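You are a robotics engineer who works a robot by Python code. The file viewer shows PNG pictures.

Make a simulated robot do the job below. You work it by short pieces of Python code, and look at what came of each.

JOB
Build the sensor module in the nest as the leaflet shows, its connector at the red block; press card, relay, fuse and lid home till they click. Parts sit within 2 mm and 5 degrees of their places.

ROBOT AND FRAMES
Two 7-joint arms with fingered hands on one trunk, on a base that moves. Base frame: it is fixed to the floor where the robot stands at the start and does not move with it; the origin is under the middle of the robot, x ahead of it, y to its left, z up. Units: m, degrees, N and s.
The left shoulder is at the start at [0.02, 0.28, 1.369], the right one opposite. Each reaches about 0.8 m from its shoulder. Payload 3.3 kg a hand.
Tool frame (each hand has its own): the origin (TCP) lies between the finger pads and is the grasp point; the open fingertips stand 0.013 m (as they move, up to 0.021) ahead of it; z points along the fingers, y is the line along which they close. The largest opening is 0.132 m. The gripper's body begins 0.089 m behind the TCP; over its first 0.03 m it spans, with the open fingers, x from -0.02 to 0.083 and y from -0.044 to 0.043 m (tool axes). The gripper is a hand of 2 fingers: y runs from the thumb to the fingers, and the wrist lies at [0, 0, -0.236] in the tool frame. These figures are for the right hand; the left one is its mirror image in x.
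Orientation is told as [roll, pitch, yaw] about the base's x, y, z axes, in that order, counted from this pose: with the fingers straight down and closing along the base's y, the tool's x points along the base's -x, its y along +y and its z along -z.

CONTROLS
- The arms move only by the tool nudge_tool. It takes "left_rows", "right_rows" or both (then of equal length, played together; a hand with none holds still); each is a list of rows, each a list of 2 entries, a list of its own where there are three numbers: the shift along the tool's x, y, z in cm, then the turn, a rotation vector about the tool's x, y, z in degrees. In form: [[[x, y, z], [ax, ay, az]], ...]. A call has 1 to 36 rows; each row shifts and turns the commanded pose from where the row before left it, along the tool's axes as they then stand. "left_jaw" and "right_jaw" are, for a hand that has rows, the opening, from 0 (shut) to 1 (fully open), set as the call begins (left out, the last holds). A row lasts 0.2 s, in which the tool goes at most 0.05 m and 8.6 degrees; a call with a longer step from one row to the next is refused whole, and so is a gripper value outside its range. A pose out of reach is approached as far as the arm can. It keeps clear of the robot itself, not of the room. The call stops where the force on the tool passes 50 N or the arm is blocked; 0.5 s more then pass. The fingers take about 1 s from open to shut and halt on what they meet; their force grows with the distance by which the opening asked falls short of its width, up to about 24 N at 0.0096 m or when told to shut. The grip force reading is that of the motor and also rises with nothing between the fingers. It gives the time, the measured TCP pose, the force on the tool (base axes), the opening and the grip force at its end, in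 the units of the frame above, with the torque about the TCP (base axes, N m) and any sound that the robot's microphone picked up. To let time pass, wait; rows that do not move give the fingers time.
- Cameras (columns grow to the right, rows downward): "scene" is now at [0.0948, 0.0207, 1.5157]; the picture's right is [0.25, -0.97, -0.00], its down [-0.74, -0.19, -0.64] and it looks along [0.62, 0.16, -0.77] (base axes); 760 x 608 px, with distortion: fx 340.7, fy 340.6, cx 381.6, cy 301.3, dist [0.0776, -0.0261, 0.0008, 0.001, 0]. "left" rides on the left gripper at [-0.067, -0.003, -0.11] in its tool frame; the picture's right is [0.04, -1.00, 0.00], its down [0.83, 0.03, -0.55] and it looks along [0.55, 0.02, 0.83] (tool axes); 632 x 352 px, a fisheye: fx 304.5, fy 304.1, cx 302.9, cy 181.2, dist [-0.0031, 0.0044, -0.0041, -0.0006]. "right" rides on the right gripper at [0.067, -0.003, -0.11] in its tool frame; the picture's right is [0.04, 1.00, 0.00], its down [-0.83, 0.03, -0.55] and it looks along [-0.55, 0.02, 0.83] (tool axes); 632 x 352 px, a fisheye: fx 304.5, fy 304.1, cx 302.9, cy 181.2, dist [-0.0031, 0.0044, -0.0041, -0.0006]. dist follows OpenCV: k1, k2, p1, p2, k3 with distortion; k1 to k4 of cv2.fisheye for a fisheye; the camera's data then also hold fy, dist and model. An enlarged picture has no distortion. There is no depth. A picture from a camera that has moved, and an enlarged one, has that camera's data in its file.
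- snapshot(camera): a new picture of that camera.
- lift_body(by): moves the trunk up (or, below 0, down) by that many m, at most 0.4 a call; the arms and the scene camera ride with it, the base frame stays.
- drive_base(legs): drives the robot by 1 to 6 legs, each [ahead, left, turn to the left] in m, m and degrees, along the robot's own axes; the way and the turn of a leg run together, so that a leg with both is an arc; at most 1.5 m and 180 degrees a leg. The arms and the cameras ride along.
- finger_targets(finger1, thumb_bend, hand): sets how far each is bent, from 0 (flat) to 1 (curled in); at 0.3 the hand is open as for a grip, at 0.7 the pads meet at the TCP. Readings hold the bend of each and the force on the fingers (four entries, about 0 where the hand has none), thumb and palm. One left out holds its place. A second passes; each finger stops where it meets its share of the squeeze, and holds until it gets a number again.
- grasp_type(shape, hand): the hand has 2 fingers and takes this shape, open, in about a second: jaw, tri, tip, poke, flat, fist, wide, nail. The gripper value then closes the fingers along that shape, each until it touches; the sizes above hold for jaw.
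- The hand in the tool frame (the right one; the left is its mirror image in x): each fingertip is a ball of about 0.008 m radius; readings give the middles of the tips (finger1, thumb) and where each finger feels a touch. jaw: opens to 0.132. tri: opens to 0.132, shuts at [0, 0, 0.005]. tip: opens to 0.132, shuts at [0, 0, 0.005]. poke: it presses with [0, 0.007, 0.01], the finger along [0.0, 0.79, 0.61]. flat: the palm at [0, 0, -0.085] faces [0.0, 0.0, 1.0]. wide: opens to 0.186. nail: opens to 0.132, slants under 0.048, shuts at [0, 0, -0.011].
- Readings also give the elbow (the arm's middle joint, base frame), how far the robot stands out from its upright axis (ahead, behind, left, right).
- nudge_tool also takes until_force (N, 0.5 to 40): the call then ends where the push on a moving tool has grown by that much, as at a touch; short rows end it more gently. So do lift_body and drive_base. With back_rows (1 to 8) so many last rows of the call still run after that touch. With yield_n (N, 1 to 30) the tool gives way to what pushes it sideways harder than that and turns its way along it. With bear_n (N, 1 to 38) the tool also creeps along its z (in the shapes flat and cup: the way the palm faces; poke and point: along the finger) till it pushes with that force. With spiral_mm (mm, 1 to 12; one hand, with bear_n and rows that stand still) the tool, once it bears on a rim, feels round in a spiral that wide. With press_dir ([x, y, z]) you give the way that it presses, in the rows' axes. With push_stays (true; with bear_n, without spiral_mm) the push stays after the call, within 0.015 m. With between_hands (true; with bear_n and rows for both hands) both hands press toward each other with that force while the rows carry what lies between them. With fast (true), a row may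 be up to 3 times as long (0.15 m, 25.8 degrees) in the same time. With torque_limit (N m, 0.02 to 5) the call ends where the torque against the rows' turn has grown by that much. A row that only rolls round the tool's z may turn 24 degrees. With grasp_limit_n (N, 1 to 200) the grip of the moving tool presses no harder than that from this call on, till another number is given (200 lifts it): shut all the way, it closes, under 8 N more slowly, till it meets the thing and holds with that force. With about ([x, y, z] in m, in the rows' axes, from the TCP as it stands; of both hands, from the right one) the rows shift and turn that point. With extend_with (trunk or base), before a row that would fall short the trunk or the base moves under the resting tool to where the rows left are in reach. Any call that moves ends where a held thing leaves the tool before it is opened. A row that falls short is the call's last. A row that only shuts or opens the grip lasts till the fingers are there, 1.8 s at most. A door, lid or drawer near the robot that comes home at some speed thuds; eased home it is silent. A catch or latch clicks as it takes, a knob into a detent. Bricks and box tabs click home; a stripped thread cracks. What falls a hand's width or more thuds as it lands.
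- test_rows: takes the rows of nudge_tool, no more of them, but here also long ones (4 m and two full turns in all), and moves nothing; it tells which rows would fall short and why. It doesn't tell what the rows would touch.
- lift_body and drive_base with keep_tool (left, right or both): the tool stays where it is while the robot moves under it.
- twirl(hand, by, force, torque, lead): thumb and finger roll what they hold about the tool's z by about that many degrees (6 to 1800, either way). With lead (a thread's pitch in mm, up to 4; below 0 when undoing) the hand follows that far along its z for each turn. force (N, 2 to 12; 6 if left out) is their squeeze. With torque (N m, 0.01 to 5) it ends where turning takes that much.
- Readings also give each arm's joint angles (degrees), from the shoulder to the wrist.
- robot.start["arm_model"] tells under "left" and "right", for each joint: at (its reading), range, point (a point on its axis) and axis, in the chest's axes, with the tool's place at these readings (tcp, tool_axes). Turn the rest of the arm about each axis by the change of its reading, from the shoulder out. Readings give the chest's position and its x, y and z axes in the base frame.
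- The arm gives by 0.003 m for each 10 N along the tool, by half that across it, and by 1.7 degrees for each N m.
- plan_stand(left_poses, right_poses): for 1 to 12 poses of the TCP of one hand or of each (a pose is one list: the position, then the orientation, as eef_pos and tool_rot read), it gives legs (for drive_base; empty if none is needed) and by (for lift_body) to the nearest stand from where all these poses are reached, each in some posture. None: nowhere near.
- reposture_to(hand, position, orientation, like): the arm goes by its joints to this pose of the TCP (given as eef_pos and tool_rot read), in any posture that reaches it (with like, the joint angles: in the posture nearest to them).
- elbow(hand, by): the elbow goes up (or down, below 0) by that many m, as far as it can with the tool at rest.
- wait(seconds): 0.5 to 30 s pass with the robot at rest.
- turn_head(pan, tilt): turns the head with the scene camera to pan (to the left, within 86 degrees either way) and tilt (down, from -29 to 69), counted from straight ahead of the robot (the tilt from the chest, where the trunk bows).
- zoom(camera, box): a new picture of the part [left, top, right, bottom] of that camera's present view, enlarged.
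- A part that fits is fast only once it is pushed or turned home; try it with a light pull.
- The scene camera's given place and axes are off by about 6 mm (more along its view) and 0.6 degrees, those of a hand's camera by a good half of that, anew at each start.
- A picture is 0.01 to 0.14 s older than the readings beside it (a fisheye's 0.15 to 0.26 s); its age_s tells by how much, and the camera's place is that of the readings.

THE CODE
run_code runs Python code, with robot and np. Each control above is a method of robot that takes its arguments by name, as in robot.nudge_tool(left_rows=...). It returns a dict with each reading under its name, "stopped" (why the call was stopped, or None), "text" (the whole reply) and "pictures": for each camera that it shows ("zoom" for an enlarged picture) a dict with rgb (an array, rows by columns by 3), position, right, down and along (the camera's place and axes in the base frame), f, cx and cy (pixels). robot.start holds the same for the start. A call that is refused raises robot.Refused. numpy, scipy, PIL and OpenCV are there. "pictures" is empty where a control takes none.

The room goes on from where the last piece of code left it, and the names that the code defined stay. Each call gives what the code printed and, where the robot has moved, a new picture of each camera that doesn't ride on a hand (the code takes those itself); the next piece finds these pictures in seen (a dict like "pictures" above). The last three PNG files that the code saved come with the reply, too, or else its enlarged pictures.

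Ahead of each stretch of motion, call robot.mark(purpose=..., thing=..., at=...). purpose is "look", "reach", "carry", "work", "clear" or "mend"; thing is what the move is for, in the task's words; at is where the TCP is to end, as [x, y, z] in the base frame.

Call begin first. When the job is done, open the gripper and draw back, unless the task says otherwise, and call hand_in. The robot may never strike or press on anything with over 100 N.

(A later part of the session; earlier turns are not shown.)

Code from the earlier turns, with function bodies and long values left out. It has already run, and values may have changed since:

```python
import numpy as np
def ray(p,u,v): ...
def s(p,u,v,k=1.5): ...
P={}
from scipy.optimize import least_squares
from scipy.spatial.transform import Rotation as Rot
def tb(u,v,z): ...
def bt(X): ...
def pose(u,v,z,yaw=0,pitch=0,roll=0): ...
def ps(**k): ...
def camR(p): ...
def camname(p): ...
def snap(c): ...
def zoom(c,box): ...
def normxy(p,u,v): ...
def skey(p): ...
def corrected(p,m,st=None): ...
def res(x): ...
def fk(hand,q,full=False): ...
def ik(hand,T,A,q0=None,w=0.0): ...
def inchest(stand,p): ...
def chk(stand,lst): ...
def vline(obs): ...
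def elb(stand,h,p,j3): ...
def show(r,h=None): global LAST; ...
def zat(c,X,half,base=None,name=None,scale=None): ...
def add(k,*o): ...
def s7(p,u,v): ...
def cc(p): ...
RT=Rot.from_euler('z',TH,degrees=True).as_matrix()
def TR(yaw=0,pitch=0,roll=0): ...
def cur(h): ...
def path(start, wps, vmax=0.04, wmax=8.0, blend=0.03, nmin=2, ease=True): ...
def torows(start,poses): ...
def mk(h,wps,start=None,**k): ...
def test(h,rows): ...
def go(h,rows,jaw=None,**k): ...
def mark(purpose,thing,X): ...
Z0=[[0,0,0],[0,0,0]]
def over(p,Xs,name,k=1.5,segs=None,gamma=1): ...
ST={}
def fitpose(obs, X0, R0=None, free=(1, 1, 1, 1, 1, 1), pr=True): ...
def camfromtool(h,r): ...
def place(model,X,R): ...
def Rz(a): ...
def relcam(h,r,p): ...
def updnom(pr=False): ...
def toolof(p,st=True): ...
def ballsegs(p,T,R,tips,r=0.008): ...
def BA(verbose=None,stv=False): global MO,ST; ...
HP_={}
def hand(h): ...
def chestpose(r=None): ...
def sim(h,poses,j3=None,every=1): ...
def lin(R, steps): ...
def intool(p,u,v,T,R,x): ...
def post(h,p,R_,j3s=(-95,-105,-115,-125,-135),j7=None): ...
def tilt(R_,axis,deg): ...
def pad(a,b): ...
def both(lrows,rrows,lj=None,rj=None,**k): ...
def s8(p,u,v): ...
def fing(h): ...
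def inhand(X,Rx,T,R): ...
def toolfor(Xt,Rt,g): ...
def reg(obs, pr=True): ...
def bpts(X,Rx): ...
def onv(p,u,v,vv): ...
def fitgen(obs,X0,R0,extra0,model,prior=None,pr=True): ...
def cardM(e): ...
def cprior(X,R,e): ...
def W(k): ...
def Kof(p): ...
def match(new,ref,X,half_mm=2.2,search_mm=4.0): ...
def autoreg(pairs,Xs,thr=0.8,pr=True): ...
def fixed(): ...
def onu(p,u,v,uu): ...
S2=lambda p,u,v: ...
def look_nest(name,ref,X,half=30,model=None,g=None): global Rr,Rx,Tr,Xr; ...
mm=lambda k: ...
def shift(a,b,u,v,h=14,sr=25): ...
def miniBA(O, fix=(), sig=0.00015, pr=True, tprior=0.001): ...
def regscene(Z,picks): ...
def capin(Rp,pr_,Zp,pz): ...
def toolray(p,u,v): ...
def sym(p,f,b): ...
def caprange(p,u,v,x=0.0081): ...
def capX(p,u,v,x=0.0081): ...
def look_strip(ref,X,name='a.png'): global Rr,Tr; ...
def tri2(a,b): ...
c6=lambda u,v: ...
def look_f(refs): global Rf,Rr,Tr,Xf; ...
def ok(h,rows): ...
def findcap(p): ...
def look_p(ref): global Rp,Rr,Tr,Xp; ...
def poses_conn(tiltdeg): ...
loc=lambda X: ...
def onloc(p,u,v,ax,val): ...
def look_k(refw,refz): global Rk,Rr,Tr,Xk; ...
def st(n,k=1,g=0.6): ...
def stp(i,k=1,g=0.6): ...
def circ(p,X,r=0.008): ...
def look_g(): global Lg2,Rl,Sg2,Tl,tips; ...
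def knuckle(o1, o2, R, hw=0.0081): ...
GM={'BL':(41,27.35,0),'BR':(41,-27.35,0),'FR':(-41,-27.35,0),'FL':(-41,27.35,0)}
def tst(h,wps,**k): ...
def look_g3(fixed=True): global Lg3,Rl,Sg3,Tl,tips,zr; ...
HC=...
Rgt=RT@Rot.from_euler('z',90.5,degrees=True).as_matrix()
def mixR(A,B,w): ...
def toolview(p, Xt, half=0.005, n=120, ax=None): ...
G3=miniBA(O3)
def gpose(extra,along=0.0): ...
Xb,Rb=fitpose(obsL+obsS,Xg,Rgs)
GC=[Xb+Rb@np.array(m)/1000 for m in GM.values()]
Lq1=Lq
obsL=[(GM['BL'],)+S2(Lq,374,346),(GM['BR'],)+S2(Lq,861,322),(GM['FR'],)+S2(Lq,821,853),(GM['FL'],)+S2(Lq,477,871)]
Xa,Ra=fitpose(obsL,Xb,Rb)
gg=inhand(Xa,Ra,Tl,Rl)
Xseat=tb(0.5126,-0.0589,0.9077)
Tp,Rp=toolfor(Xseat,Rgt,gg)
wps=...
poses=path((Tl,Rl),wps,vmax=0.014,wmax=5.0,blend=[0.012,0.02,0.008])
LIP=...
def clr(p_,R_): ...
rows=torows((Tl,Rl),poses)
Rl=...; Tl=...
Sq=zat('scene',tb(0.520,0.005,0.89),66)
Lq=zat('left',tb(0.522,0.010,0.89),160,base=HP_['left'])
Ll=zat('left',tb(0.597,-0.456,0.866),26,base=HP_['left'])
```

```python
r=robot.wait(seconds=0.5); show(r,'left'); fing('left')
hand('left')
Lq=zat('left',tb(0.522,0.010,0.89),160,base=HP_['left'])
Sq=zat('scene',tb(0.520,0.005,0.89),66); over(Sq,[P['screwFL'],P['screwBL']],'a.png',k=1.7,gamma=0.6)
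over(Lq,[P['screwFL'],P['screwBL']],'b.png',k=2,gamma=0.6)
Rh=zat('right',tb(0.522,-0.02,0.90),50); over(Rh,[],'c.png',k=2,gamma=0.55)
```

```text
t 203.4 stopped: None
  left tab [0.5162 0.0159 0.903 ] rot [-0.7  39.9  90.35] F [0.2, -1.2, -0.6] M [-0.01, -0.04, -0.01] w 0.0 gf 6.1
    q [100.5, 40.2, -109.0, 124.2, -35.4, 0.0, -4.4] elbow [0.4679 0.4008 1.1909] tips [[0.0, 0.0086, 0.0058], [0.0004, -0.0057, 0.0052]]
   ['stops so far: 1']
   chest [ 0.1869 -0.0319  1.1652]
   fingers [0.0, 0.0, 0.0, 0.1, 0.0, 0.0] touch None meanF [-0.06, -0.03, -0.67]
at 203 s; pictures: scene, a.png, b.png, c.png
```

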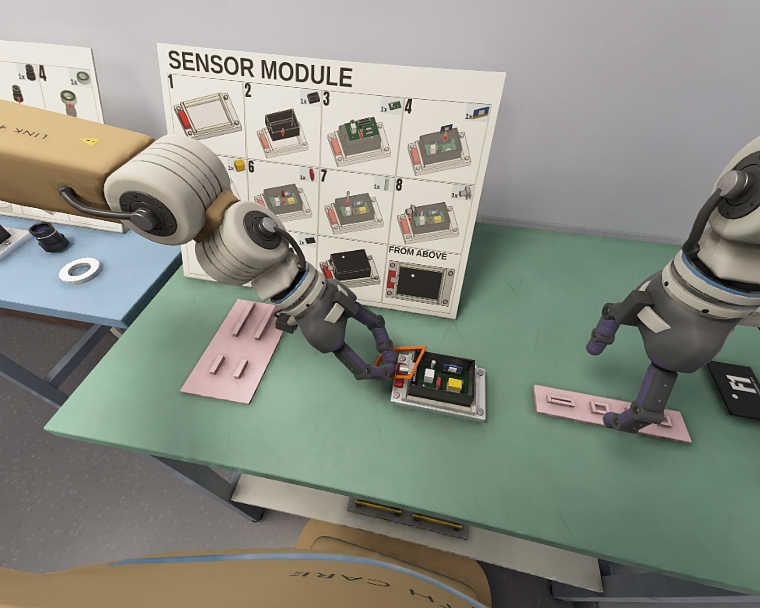

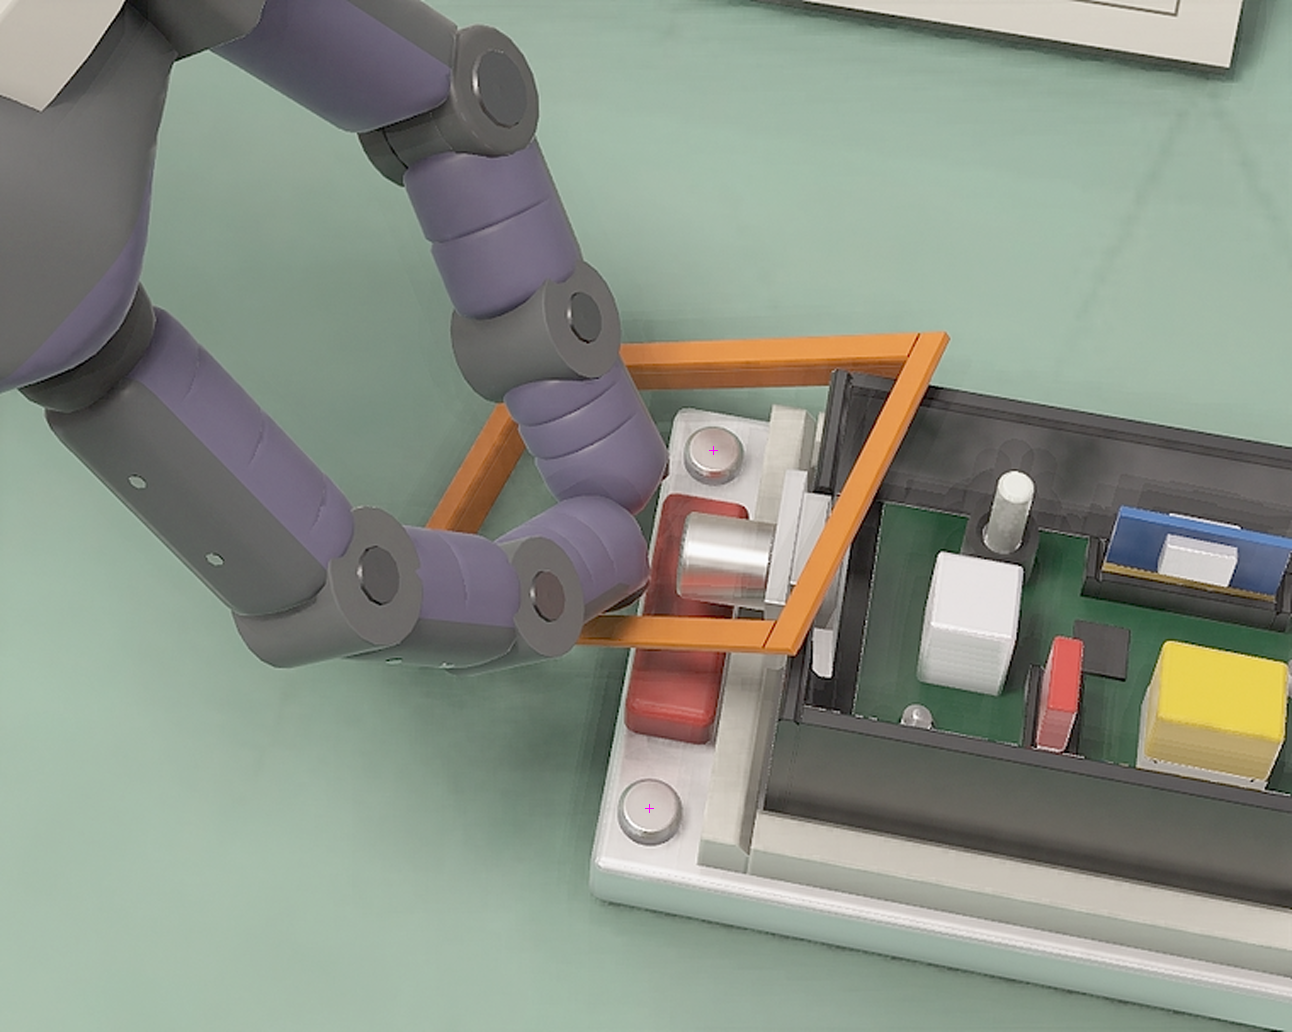

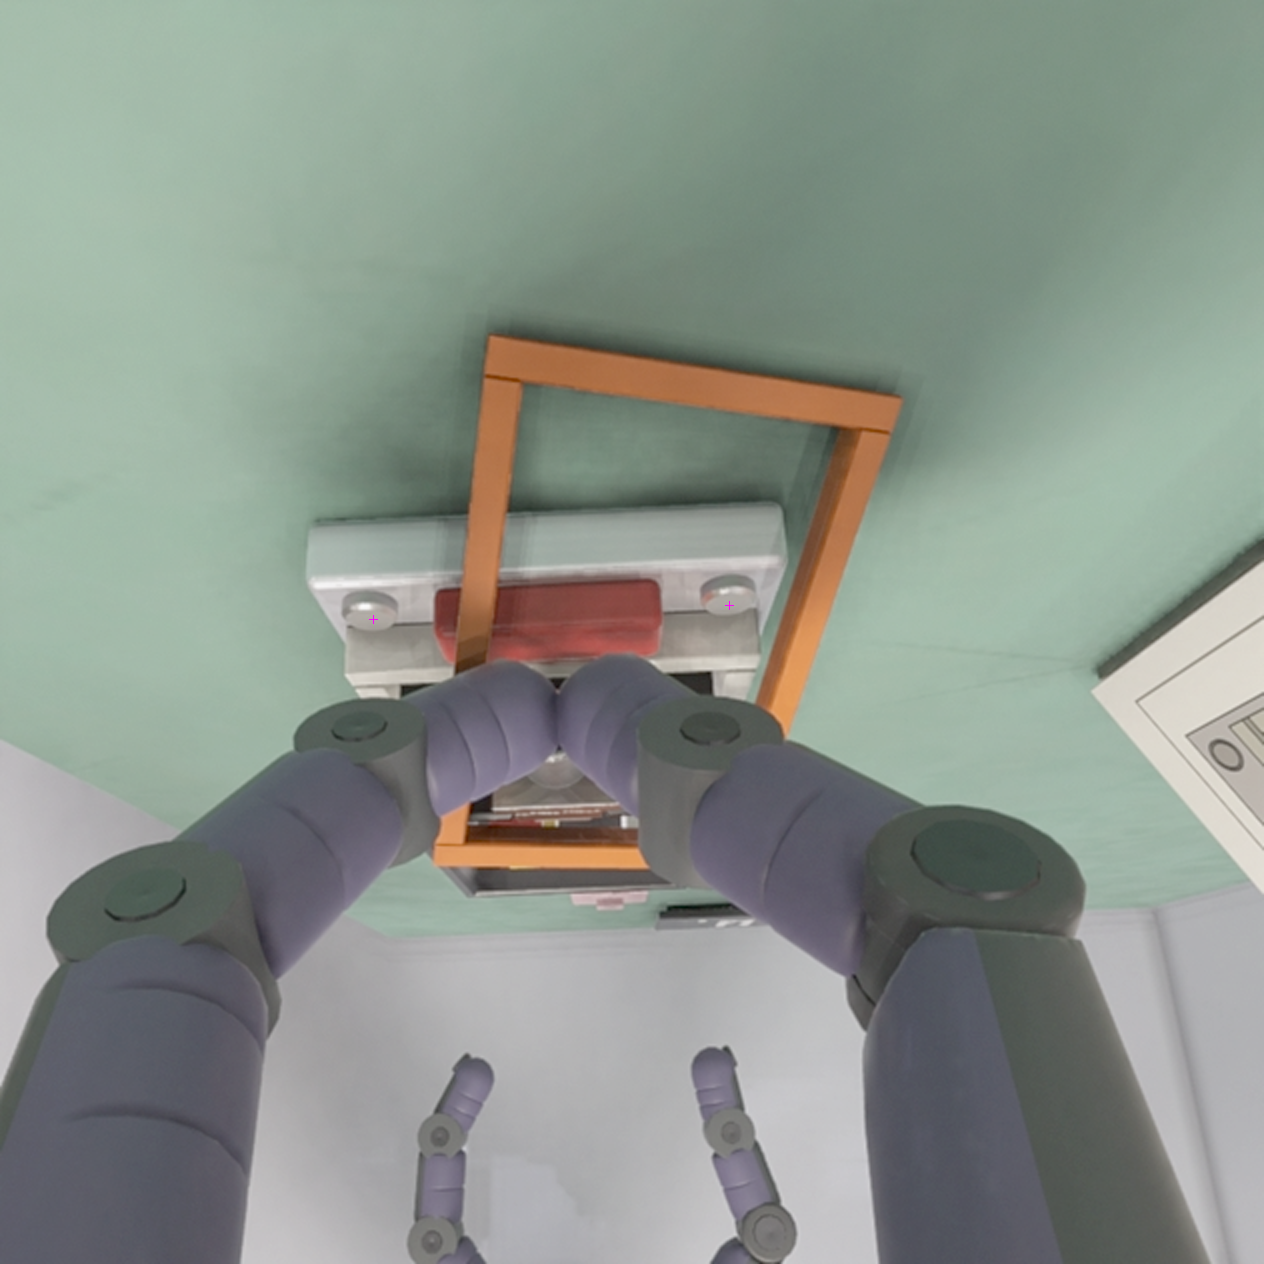

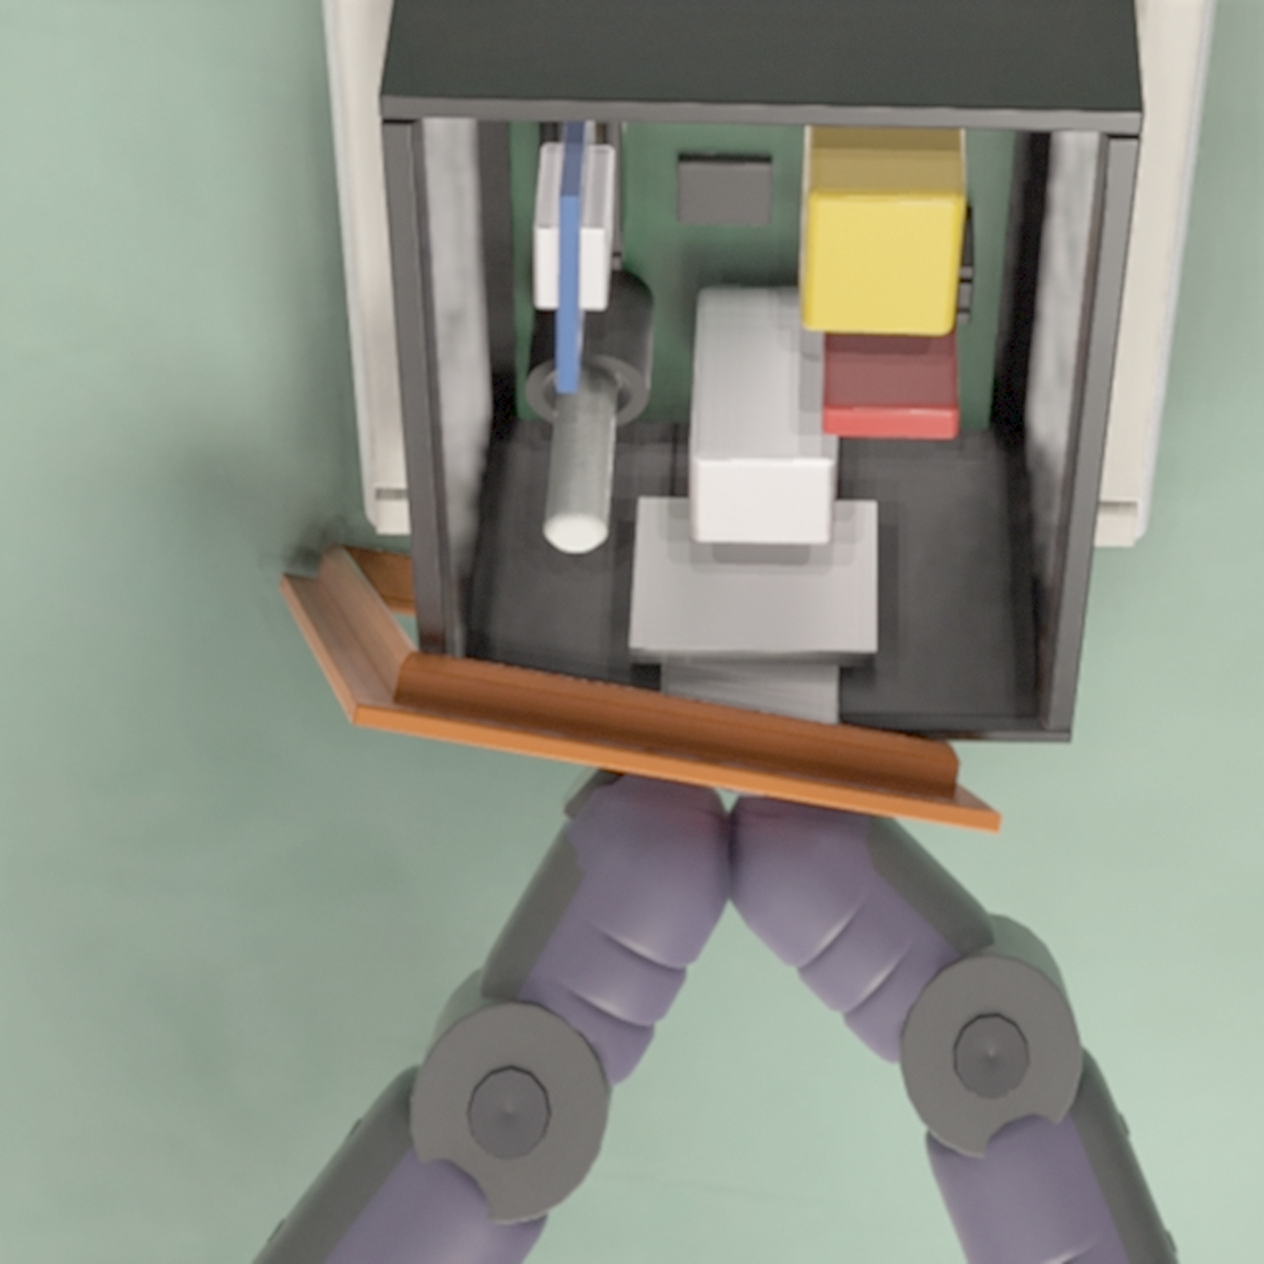

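```python
reg([(P['screwFL'],)+S2(Lq,370,613),(P['screwBL'],)+S2(Lq,729,597),(G3['hFR'],)+S2(Lq,468,893)])
obs=[(GM['BL'],)+S2(Lq,490,335),(GM['BR'],)+S2(Lq,901,398),(GM['FL'],)+S2(Lq,434,865),(GM['FR'],)+s(Sq,948,333,k=1.7),(GM['FL'],)+s(Sq,795,652,k=1.7),(GM['FR'],)+S2(Rh,356,724),(GM['FL'],)+S2(Rh,999,830)]
Xg,Rgs=fitpose(obs,Xb,Rb)
print({k:np.round(bt(Xg+Rgs@np.array(m)/1000)*1000,1) for k,m in GM.items()})
Tl,Rl=toolof(HP_['left'])
Xbar=Xg+Rgs@np.array([0,0.0251,0]); print(bt(Xbar)*1000, Rl.T@(Xbar-Tl)*1000)
Rq=Rgs@Rgt.T@TR(90.5); print(Rot.from_matrix(Rl.T@Rq).as_rotvec(degrees=True))
Th=Xbar-Rq[:,2]*0.032
rows=mk('left',[(Tl-Rl[:,2]*0.014,mixR(Rl,Rq,0.2)),(Th,Rq)],start=(Tl,Rl),vmax=0.012,wmax=5,blend=0.008)
print(bt(Th)*1000,[np.round(bt(Th+Rq@np.array([0,y,0.005]))*1000) for y in (0.075,-0.075)])
print(tst('left',[(Th,Rq),(Xbar,Rq),(Xbar+[0,0,0.03],Rq),(tb(0.4876,-0.059,0.93),TR(90.5)),(tb(0.4876,-0.059,0.905),TR(90.5))]))
ok('left',rows)
```

```text
reg left [ 0.23 -0.51  0.81] [-1.5 -0.6 -0.1] res [0.26 0.16 0.21]
pose tab [526.5   5.8 889. ] rpy [ 0.43 36.74 75.72] res [0.21 0.43 1.35 0.28 0.59 0.34 0.98]
{'BL': array([508.1,  44.5, 864.7]), 'BR': array([561. ,  30.8, 864.3]), 'FR': array([544.8, -32.9, 913.4]), 'FL': array([491.9, -19.2, 913.7])}
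[502.1555  12.1095 889.1687] [-7.7248 13.8083 12.1699]
[-10.2187  -3.1649  11.5556]
[507.1083  30.6015 914.8107] [array([434.,  47., 911.]), array([579.,   9., 910.])]
every row is in reach
6 rows: every row is in reach
at 203 s; pictures: scene
```

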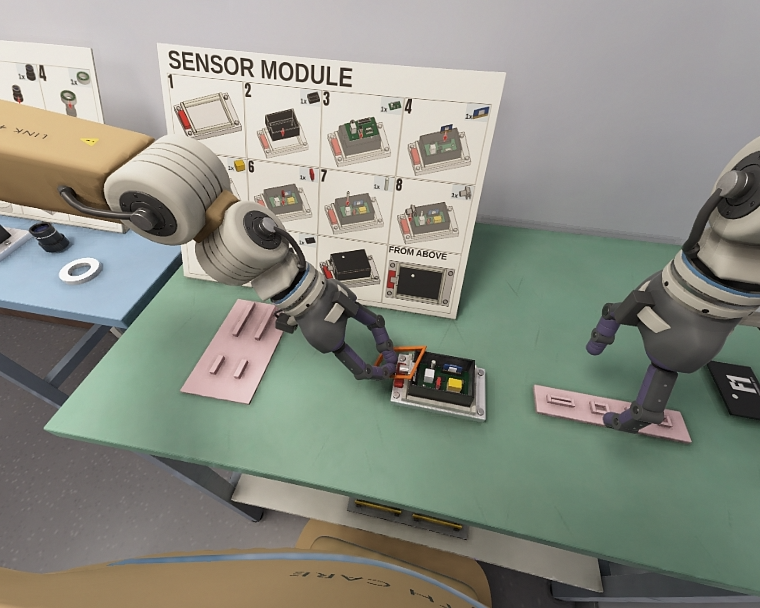

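```python
mark('mend','gasket',Xbar)
r=go('left',rows)
r=robot.grasp_type(shape='nail',hand='left'); show(r,'left')
r=go('left',[[[0,0,d],[0,0,0]] for d in (0.05,0.1,0.2,0.3,0.3,0.15)]+[Z0]*2,jaw=0.11); fing('left')
hand('left'); Tl,Rl=toolof(HP_['left'])
Lq=zat('left',Tl+Rl@np.array([0,-0.01,0.01]),150,base=HP_['left']); over(Lq,[Xg+Rgs@np.array(m)/1000 for m in GM.values()],'a.png',k=2,gamma=0.6)
Ln=zat('left',Tl+Rl@np.array([0,0,-0.01]),60,base=HP_['left']); over(Ln,[],'b.png',k=2,gamma=0.6,segs=ballsegs(Ln,Tl,Rl,LAST['left_fingertips']))
Rn=zat('right',Tl+Rl@np.array([0,0,-0.005]),35); over(Rn,[],'c.png',k=2,gamma=0.55,segs=ballsegs(Rn,Tl,Rl,LAST['left_fingertips']))
```

```text
t 205.0 stopped: None
  left tab [0.5072 0.0303 0.9142] rot [ 0.4  36.8  75.55] F [0.7, -0.4, -0.2] M [-0.01, 0.01, 0.0] w 0.0 gf 6.0
    q [104.7, 38.0, -109.1, 117.2, -40.6, 17.0, -16.9] elbow [0.4673 0.3905 1.21  ] tips [[-0.0005, 0.0078, 0.0047], [-0.0001, -0.0041, 0.0046]]
   ["left joints allow a turn about the tool's z of: [160.0, -190.0]", 'stops so far: 1']
   chest [ 0.187  -0.032   1.1652]
t 205.9 stopped: None
  left tab [0.5071 0.0301 0.9141] rot [ 0.4  36.8  75.55] F [-0.6, 0.2, 0.3] M [0.04, -0.02, 0.01] w 0.1234 gf 0.0
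    q [104.7, 38.0, -109.0, 117.2, -40.6, 17.0, -16.8] elbow [0.4671 0.3931 1.2107] tips [[0.0007, 0.0708, 0.0062], [-0.0002, -0.0702, 0.0059]]
   ['stops so far: 1']
   chest [ 0.187  -0.032   1.1652]
t 209.9 stopped: None
  left tab [0.5051 0.0251 0.9047] rot [ 0.4  36.8  75.55] F [0.0, -0.1, 0.1] M [0.02, -0.03, -0.04] w 0.0143 gf 0.0
    q [103.2, 36.9, -109.2, 116.8, -40.0, 15.4, -17.0] elbow [0.4717 0.3855 1.2023] tips [[-0.0003, 0.0149, -0.0116], [-0.0001, -0.0157, -0.0118]]
   ["left joints allow a turn about the tool's z of: [160.0, -190.0]", 'stops so far: 1']
   chest [ 0.187  -0.032   1.1652]
   fingers [0.0, 0.0, 0.1, 0.1, 0.0, 0.0] touch None meanF [-0.03, -0.04, -0.06]
at 210 s; pictures: scene, a.png, b.png, c.png
```

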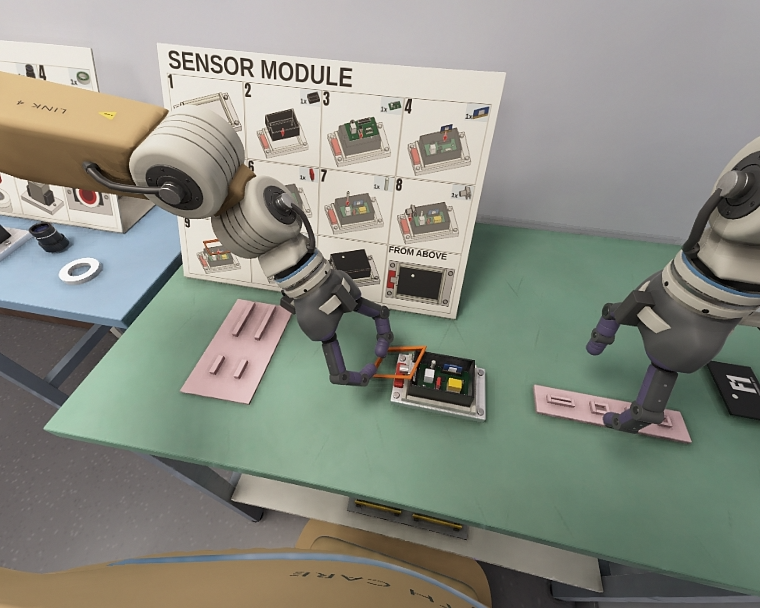

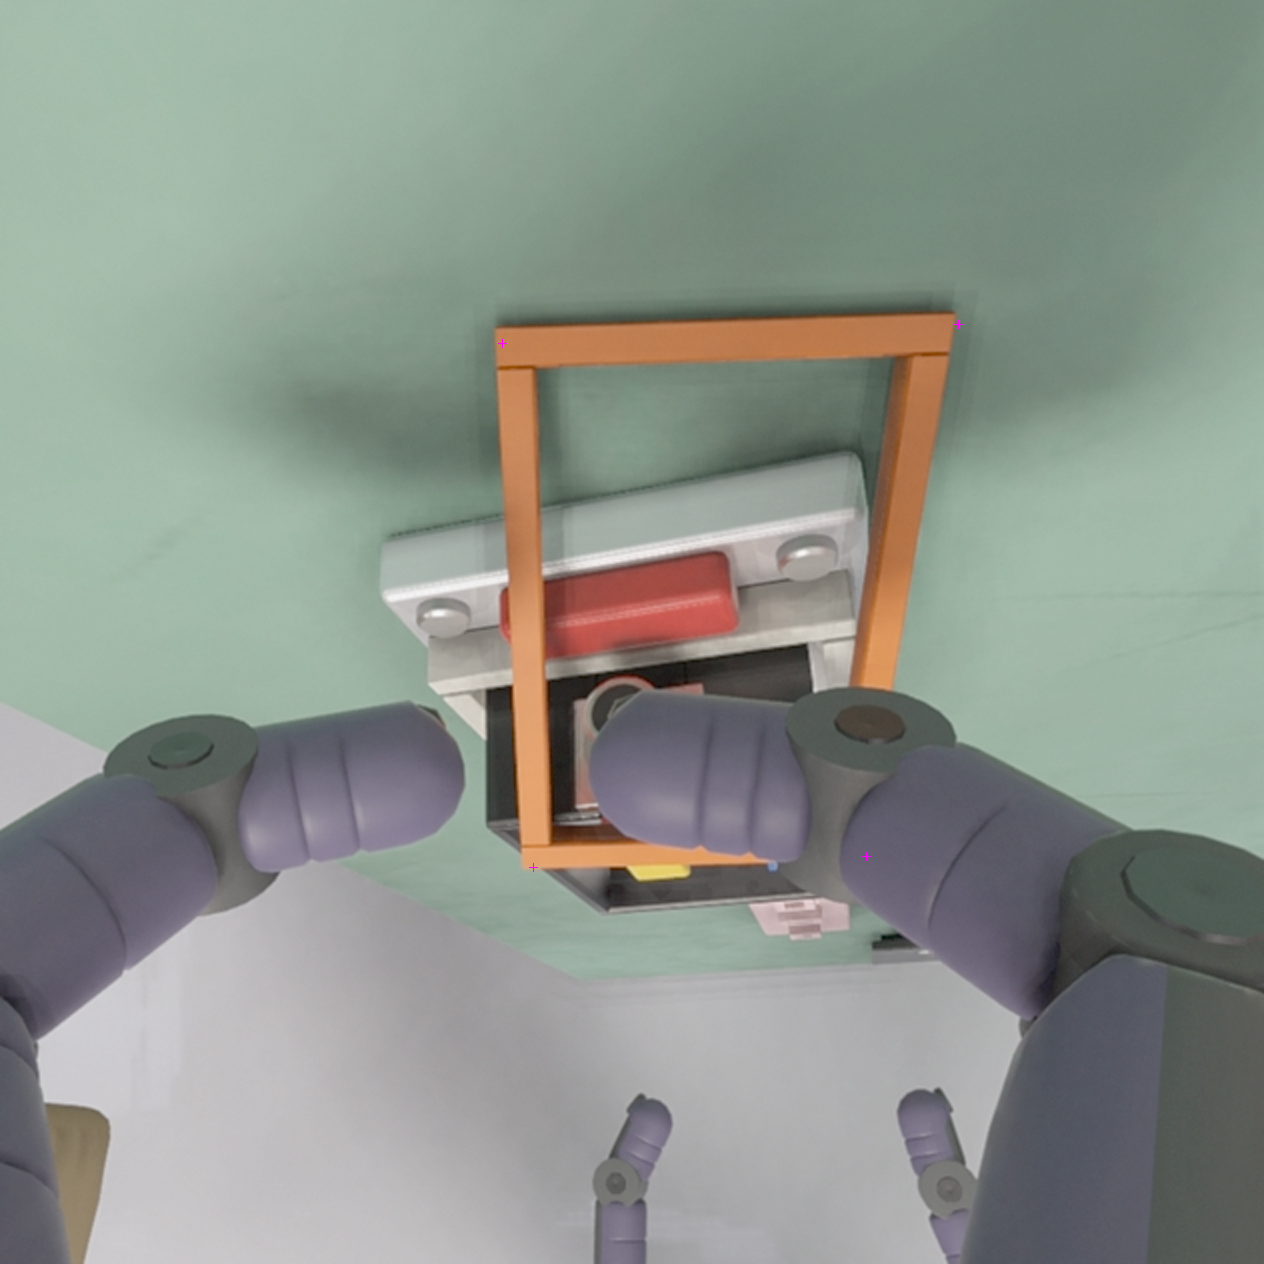

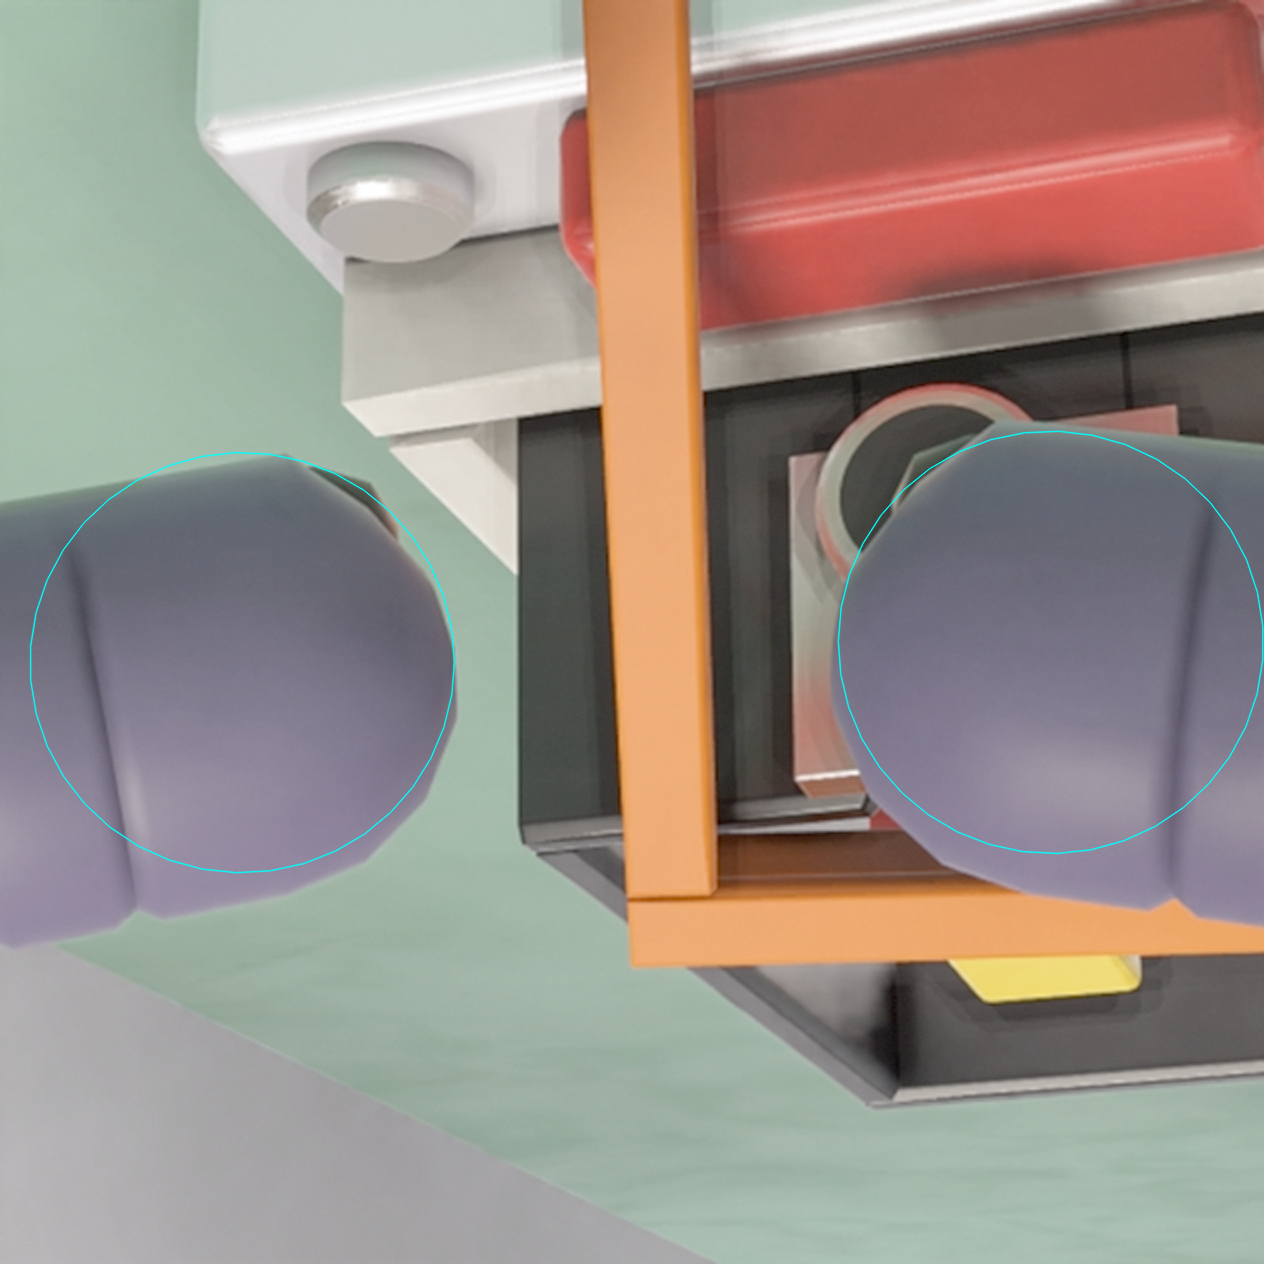

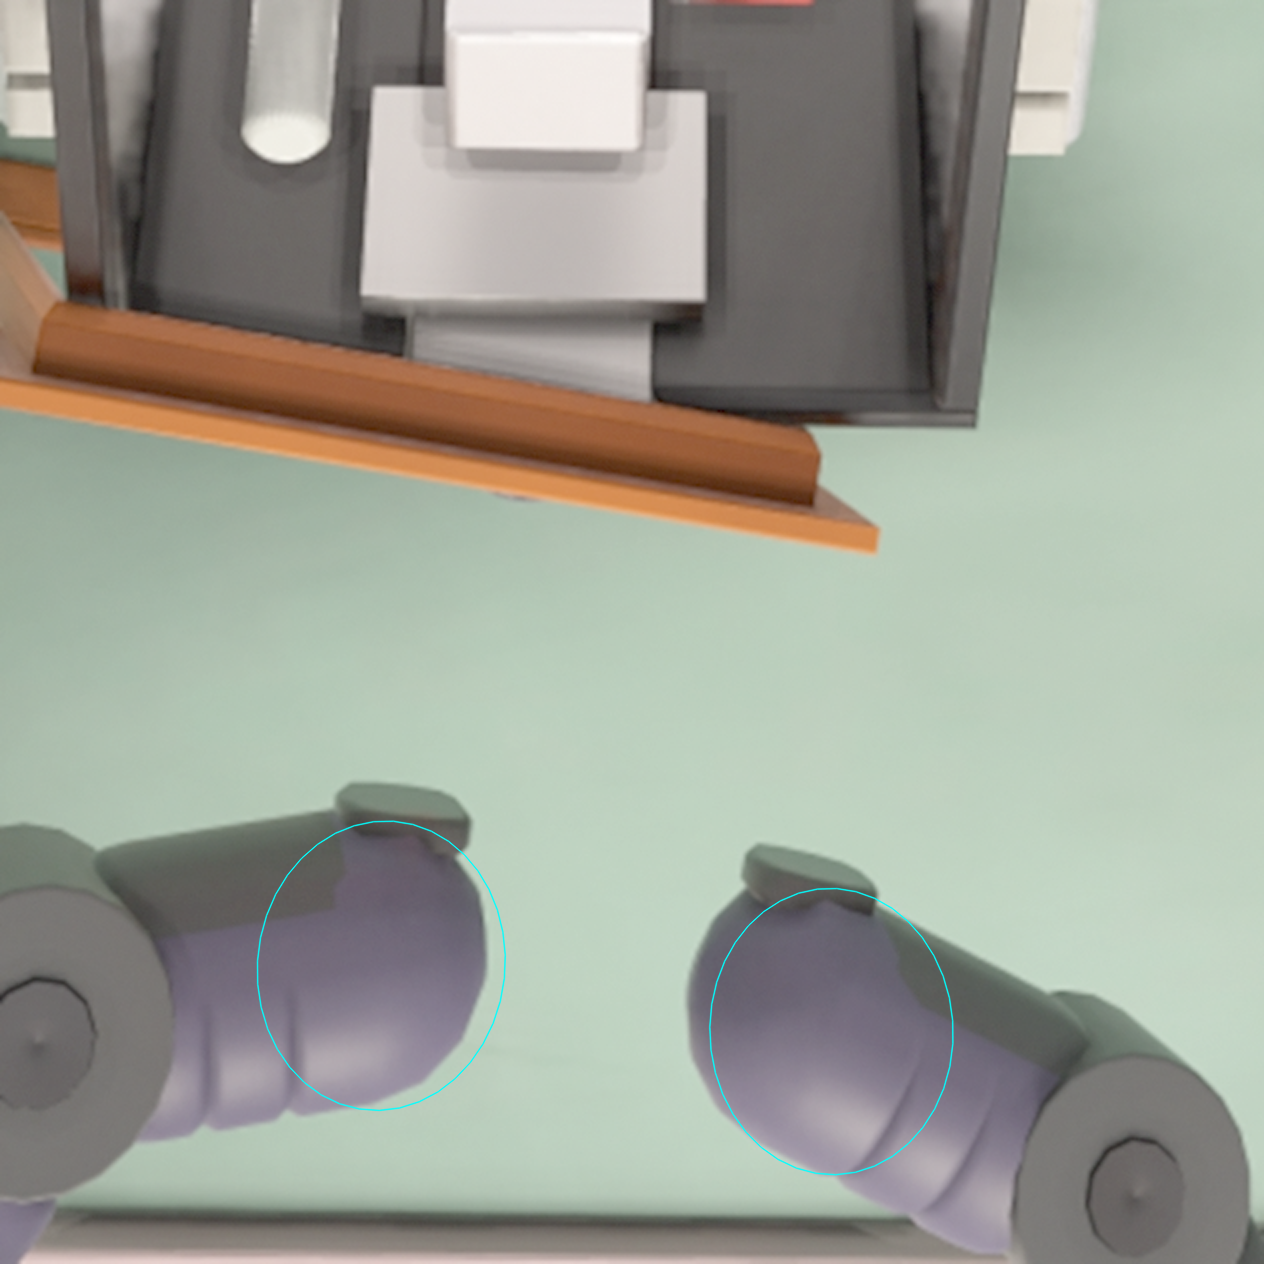

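```python
Sq=zat('scene',tb(0.515,0.012,0.895),66); over(Sq,[P['screwFL'],P['screwBL']],'a.png',k=1.7,gamma=0.6)
obsL=[(GM['BL'],)+S2(Lq,497,329),(GM['BR'],)+S2(Lq,954,313),(GM['FL'],)+S2(Lq,523,868)]
Rh2=zat('right',tb(0.522,-0.01,0.90),60); over(Rh2,[],'c.png',k=2,gamma=0.55)
def onx(p,u,v,x,T,R):
    o,d=ray(cc(p),u,v); o=R.T@(o-T); d=R.T@d; return (o+d*(x/1000-o[0])/d[0])*1000
for nm,pk_,x in (('f knuckle',(Lq,181,748),-9.0),('t knuckle',(Lq,870,722),-9.0),('f nail a',(Ln,372,484),-5.4),('f nail b',(Ln,398,533),-3),('t nail a',(Ln,912,455),-5.4),('t nail b',(Ln,893,510),-3),('f front',(Ln,457,700),-0.9),('t front',(Ln,832,680),-0.9)):
    print(nm,np.round(onx(*S2(*pk_),x,Tl,Rl),1))
for nm,pk_,x in (('f knuckle',(Rn,1135,1194),7.2),('t knuckle',(Rn,38,1043),7.2),('f nail in',(Rn,742,882),2),('f nail out',(Rn,747,855),2),('f nail rear',(Rn,877,895),2),('t nail in',(Rn,466,853),2),('t nail out',(Rn,469,820),2),('t nail rear',(Rn,337,803),2),('f front',(Rn,688,1000),-0.9),('t front',(Rn,487,955),-0.9)):
    print(nm,np.round(onx(*S2(*pk_),x,Tl,Rl),1))
```

```text
f knuckle [ -9.   35.7 -19.3]
t knuckle [ -9.  -36.7 -18.8]
f nail a [-5.4  9.9 -7.3]
f nail b [-3.   9.1 -7. ]
t nail a [ -5.4 -10.9  -6.5]
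t nail b [ -3.  -10.1  -6.6]
f front [ -0.9   6.5 -15.5]
t front [ -0.9  -7.4 -15. ]
f knuckle [  7.2  34.4 -16.7]
t knuckle [  7.2 -37.8 -17.5]
f nail in [ 2.   6.7 -3.6]
f nail out [ 2.   6.8 -2.1]
f nail rear [ 2.  15.9 -3.1]
t nail in [  2.  -11.9  -4.5]
t nail out [  2.  -12.1  -2.6]
t nail rear [  2.  -20.9  -2.9]
f front [ -0.9   5.2 -11.3]
t front [ -0.9  -8.7 -10.6]
at 210 s; pictures: a.png, c.png
```

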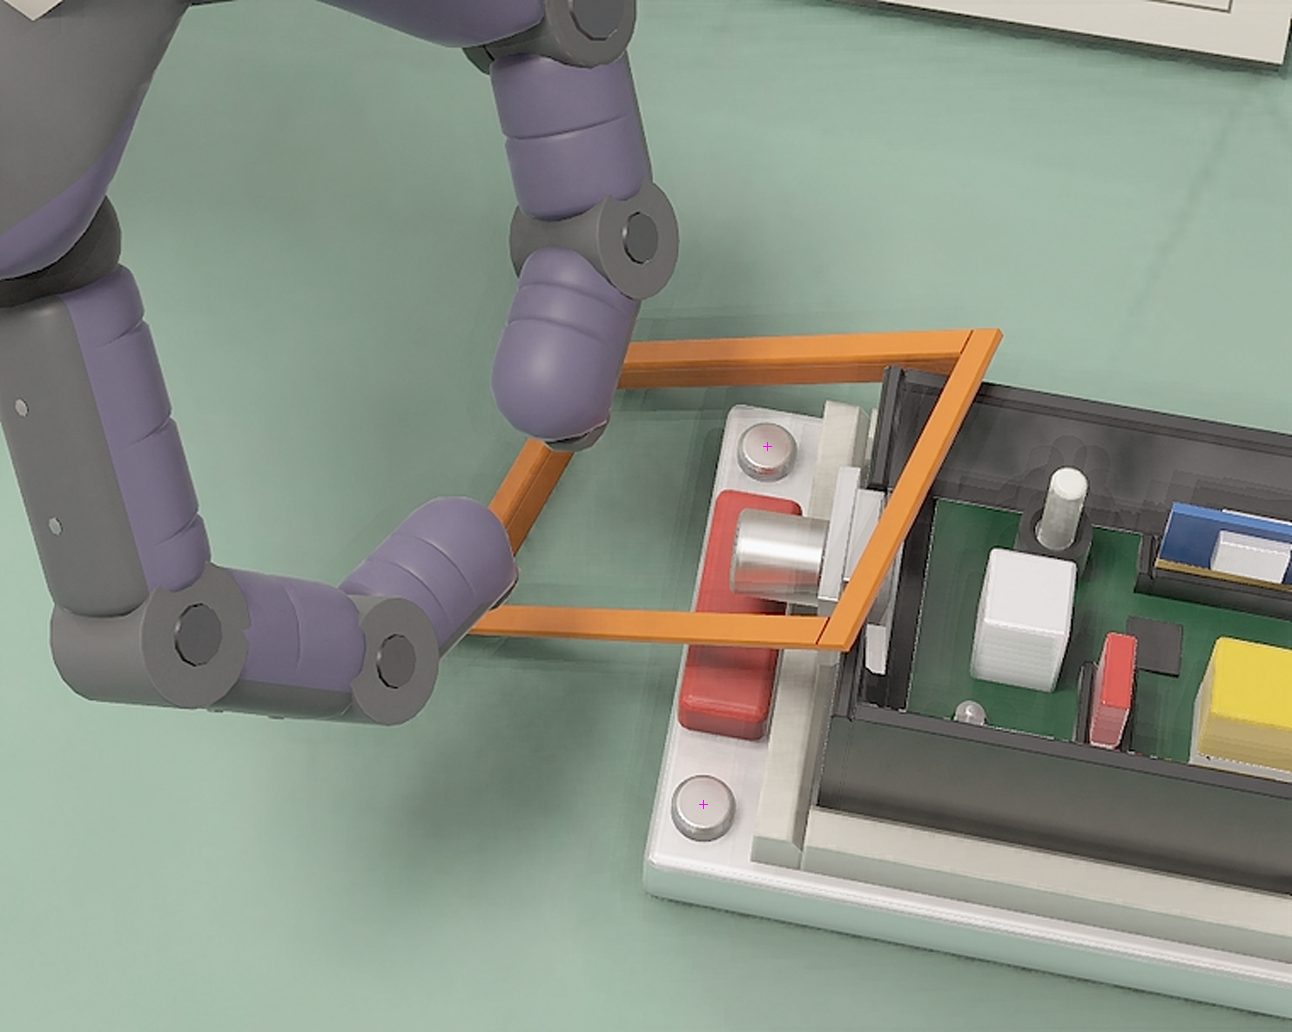

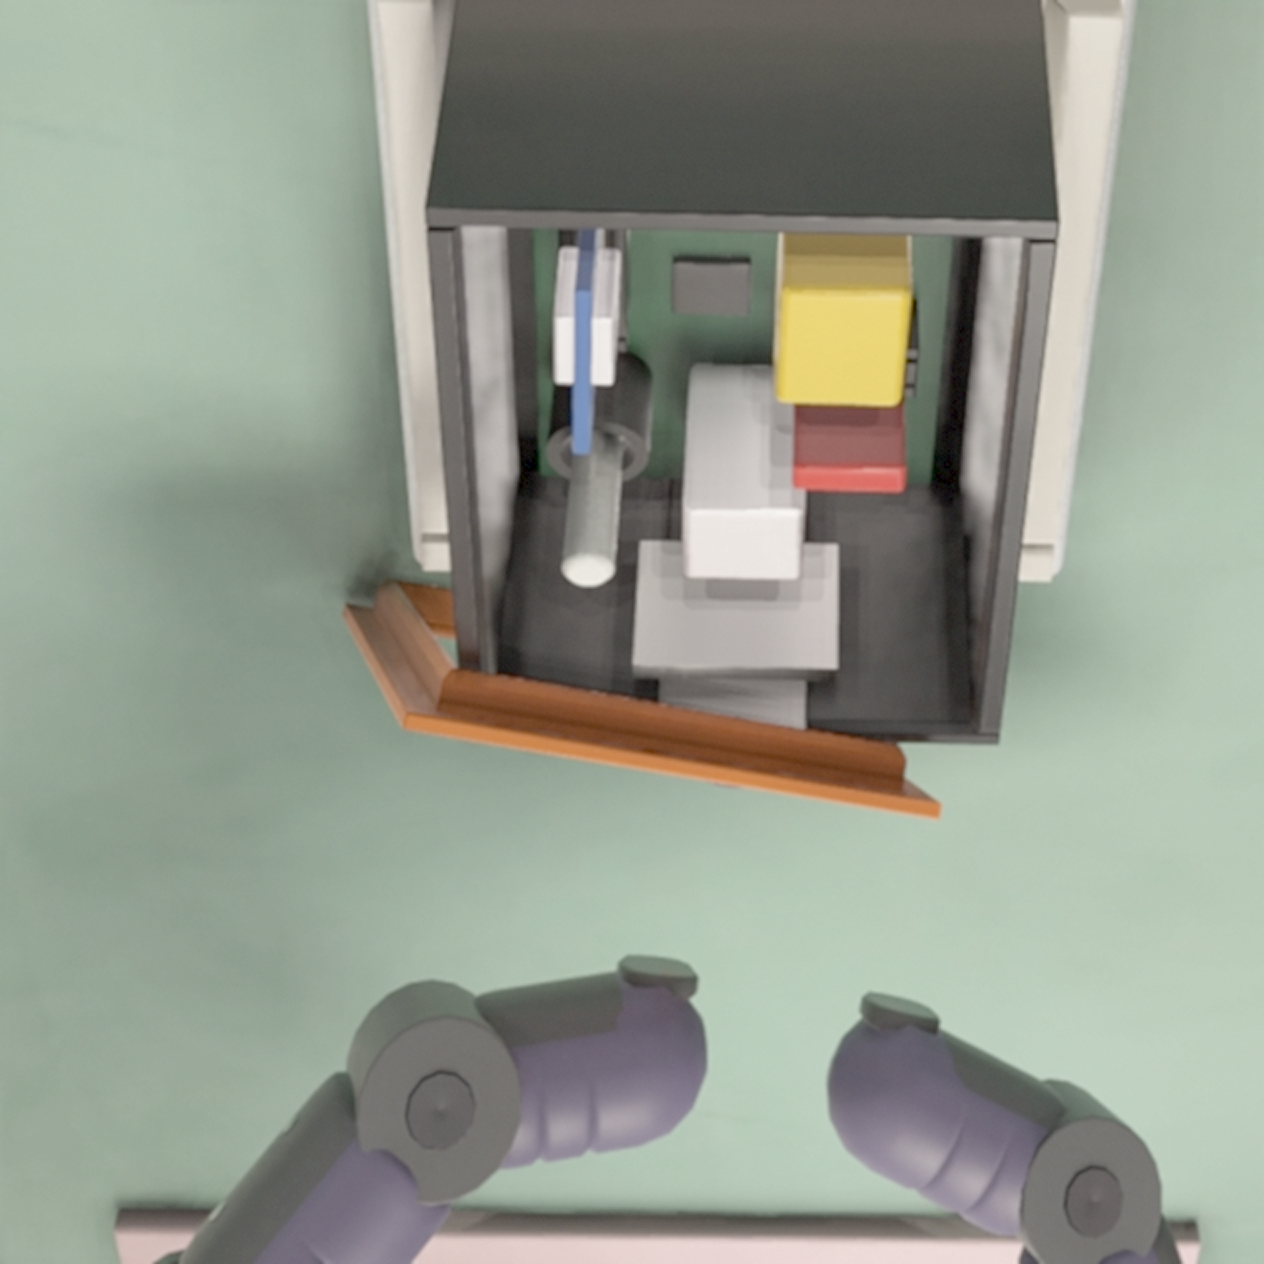

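```python
def joint(obs,bodies,pts,tpr=0.0012,rpr=0.003,pr=True):
    # obs: (kind,key,offset,p,u,v); bodies: {name:(X,R)}; pts: {name:(X,sigma or None)}
    cams=[]; 
    for o in obs:
        k=skey(o[3])
        if k not in cams: cams.append(k)
    bn=list(bodies); pn=list(pts); RY=[ray(cc(o[3]),o[4],o[5]) for o in obs]
    def un(x):
        C=x[:6*len(cams)].reshape(-1,6); i=6*len(cams); B={}
        for n in bn: B[n]=(bodies[n][0]+x[i:i+3],Rot.from_rotvec(x[i+3:i+6]).as_matrix()@bodies[n][1]); i+=6
        Q={}
        for n in pn: Q[n]=pts[n][0]+x[i:i+3]; i+=3
        return C,B,Q
    def f(x):
        C,B,Q=un(x); r=[]
        for (kind,key,off,p,u,v),(o,d) in zip(obs,RY):
            c=C[cams.index(skey(p))]; X=B[key][0]+B[key][1]@np.array(off)/1000 if kind=='b' else Q[key]+np.array(off)
            w=X-(o+c[:3]); d2=Rot.from_rotvec(c[3:]).apply(d); r+=list((w-d2*(w@d2))/0.0002)
        for c in C: r+=list(c[:3]/tpr)+list(c[3:]/rpr)
        for n in pn:
            if pts[n][1]: r+=list((Q[n]-pts[n][0])/pts[n][1])
        return np.array(r)
    so=least_squares(f,np.zeros(6*len(cams)+6*len(bn)+3*len(pn)),x_scale=0.001); C,B,Q=un(so.x)
    for k,c in zip(cams,C):
        o=ST.get(k,np.zeros(6)); ST[k]=np.concatenate([o[:3]+c[:3],(Rot.from_rotvec(c[3:])*Rot.from_rotvec(o[3:])).as_rotvec()])
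    if pr:
        print('res',np.round(np.linalg.norm(so.fun[:3*len(obs)].reshape(-1,3),axis=1)*0.2,2))
        for k,c in zip(cams,C): print(k[0],np.round(bt(c[:3])*1000,2),np.round(c[3:]*1000,1))
        for n in bn: print(n,np.round(bt(B[n][0])*1000,2),np.round(Rot.from_matrix(RT.T@B[n][1]).as_euler('xyz',degrees=True),2))
        for n in pn: print(n,np.round(bt(Q[n])*1000,2))
    return B,Q
ex=Rl[:,0]*0.0081; Z3=np.zeros(3)
S7=lambda p,u,v: s(p,u,v,k=1.7)
obs=[('b','g',GM['BL'])+S2(Lq,497,329),('b','g',GM['BR'])+S2(Lq,954,313),('b','g',GM['FL'])+S2(Lq,523,868),('b','g',GM['FR'])+S7(Sq,1002,330),('b','g',GM['FL'])+S7(Sq,848,649),
 ('b','g',GM['FR'])+S2(Rh2,405,729),('b','g',GM['FL'])+S2(Rh2,940,817),
 ('p','fk',-ex)+S2(Lq,181,748),('p','tk',-ex)+S2(Lq,870,722),('p','fk',ex)+S7(Sq,395,661),('p','tk',ex)+S7(Sq,640,237),('p','fk',ex)+S2(Rh2,1093,1201),('p','tk',ex)+S2(Rh2,440,1111),
 ('p','sFL',Z3)+S7(Sq,703,804),('p','sBL',Z3)+S7(Sq,767,447),('p','sFL',Z3)+S2(Lq,443,622),('p','sBL',Z3)+S2(Lq,807,561),
 ('p','pipe',Z3)+S7(Sq,1068,484),('p','pipe',Z3)+S2(Rh2,588,569),('p','hFR',Z3)+S2(Rh2,1058,222),('p','hFR',Z3)+S2(Lq,604,911)]
B,Q=joint(obs,{'g':(Xg,Rgs)},{'fk':(Tl+Rl@np.array([0,0.035,-0.018]),None),'tk':(Tl+Rl@np.array([0,-0.037,-0.018]),None),'sFL':(P['screwFL'],0.0004),'sBL':(P['screwBL'],0.0004),'pipe':(G3['pipe'],0.0005),'hFR':(G3['hFR'],0.001)})
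Xg,Rgs=B['g']; Tl,Rl=toolof(HP_['left'])
print('knuckles',[np.round(Rl.T@(Q[k]-Tl)*1000,1) for k in ('fk','tk')])
ga=inhand(Xg,Rgs,Tl,Rl); print('bar mid',(ga[0]+ga[1]@np.array([0,0.0251,0]))*1000,Rot.from_matrix(ga[1]).as_euler('xyz',degrees=True))
for nm,pk_,x in (('f knuckle',(Rn,1135,1194),7.4),('t knuckle',(Rn,38,1043),7.4),('f nail in',(Rn,742,882),3),('f nail out',(Rn,747,855),3),('f nail rear',(Rn,877,895),3),('t nail in',(Rn,466,853),-3),('t nail out',(Rn,469,820),-3),('t nail rear',(Rn,337,803),3),('f front',(Rn,688,1000),-0.7),('t front',(Rn,487,955),-0.7)):
    print(nm,np.round(onx(*S2(*pk_),x,Tl,Rl),1))
zs=zat('scene',Tl+Rl@np.array([0,0,-0.006]),18); over(zs,[],'a.png',k=1.5,gamma=0.6)
zr=zat('right',Tl+Rl@np.array([0,0,-0.004]),18); over(zr,[],'b.png',k=2,gamma=0.55)
```

```text
res [0.14 0.04 0.24 0.18 0.23 0.08 0.18 0.12 0.27 0.07 0.24 0.08 0.28 0.01 0.04 0.04 0.06 0.07 0.09 0.08 0.1 ]
left [ 0.26 -2.29  0.39] [ 1.4 -2.3 -1.1]
scene [-0.18  0.24  0.59] [-1.2 -0.4  1.5]
right [-0.5   0.19  0.98] [0.5 2.2 0.4]
g [526.15   5.49 889.19] [-0.38 38.09 74.86]
fk [473.22  43.71 920.35]
tk [543.18  25.61 920.32]
sFL [483.3   -2.42 876.46]
sBL [541.2   -1.78 876.45]
pipe [527.11 -44.92 905.19]
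hFR [486.23 -99.45 906.51]
knuckles [array([ -0.7,  35.7, -18.9]), array([ -0.8, -36.6, -19.2])]
bar mid [-0.563  -0.1922 20.11  ] [ 179.7413   -1.3593 -179.5591]
f knuckle [  7.4  35.7 -18.8]
t knuckle [  7.4 -36.3 -19.3]
f nail in [ 3.   7.9 -5.6]
f nail out [ 3.  8. -4.]
f nail rear [ 3.  17.1 -5.1]
t nail in [-3.  -9.2 -7.4]
t nail out [-3.  -9.4 -5.5]
t nail rear [  3.  -19.6  -4.7]
f front [ -0.7   6.6 -13.4]
t front [ -0.7  -7.2 -12.6]
at 210 s; pictures: a.png, b.png
```

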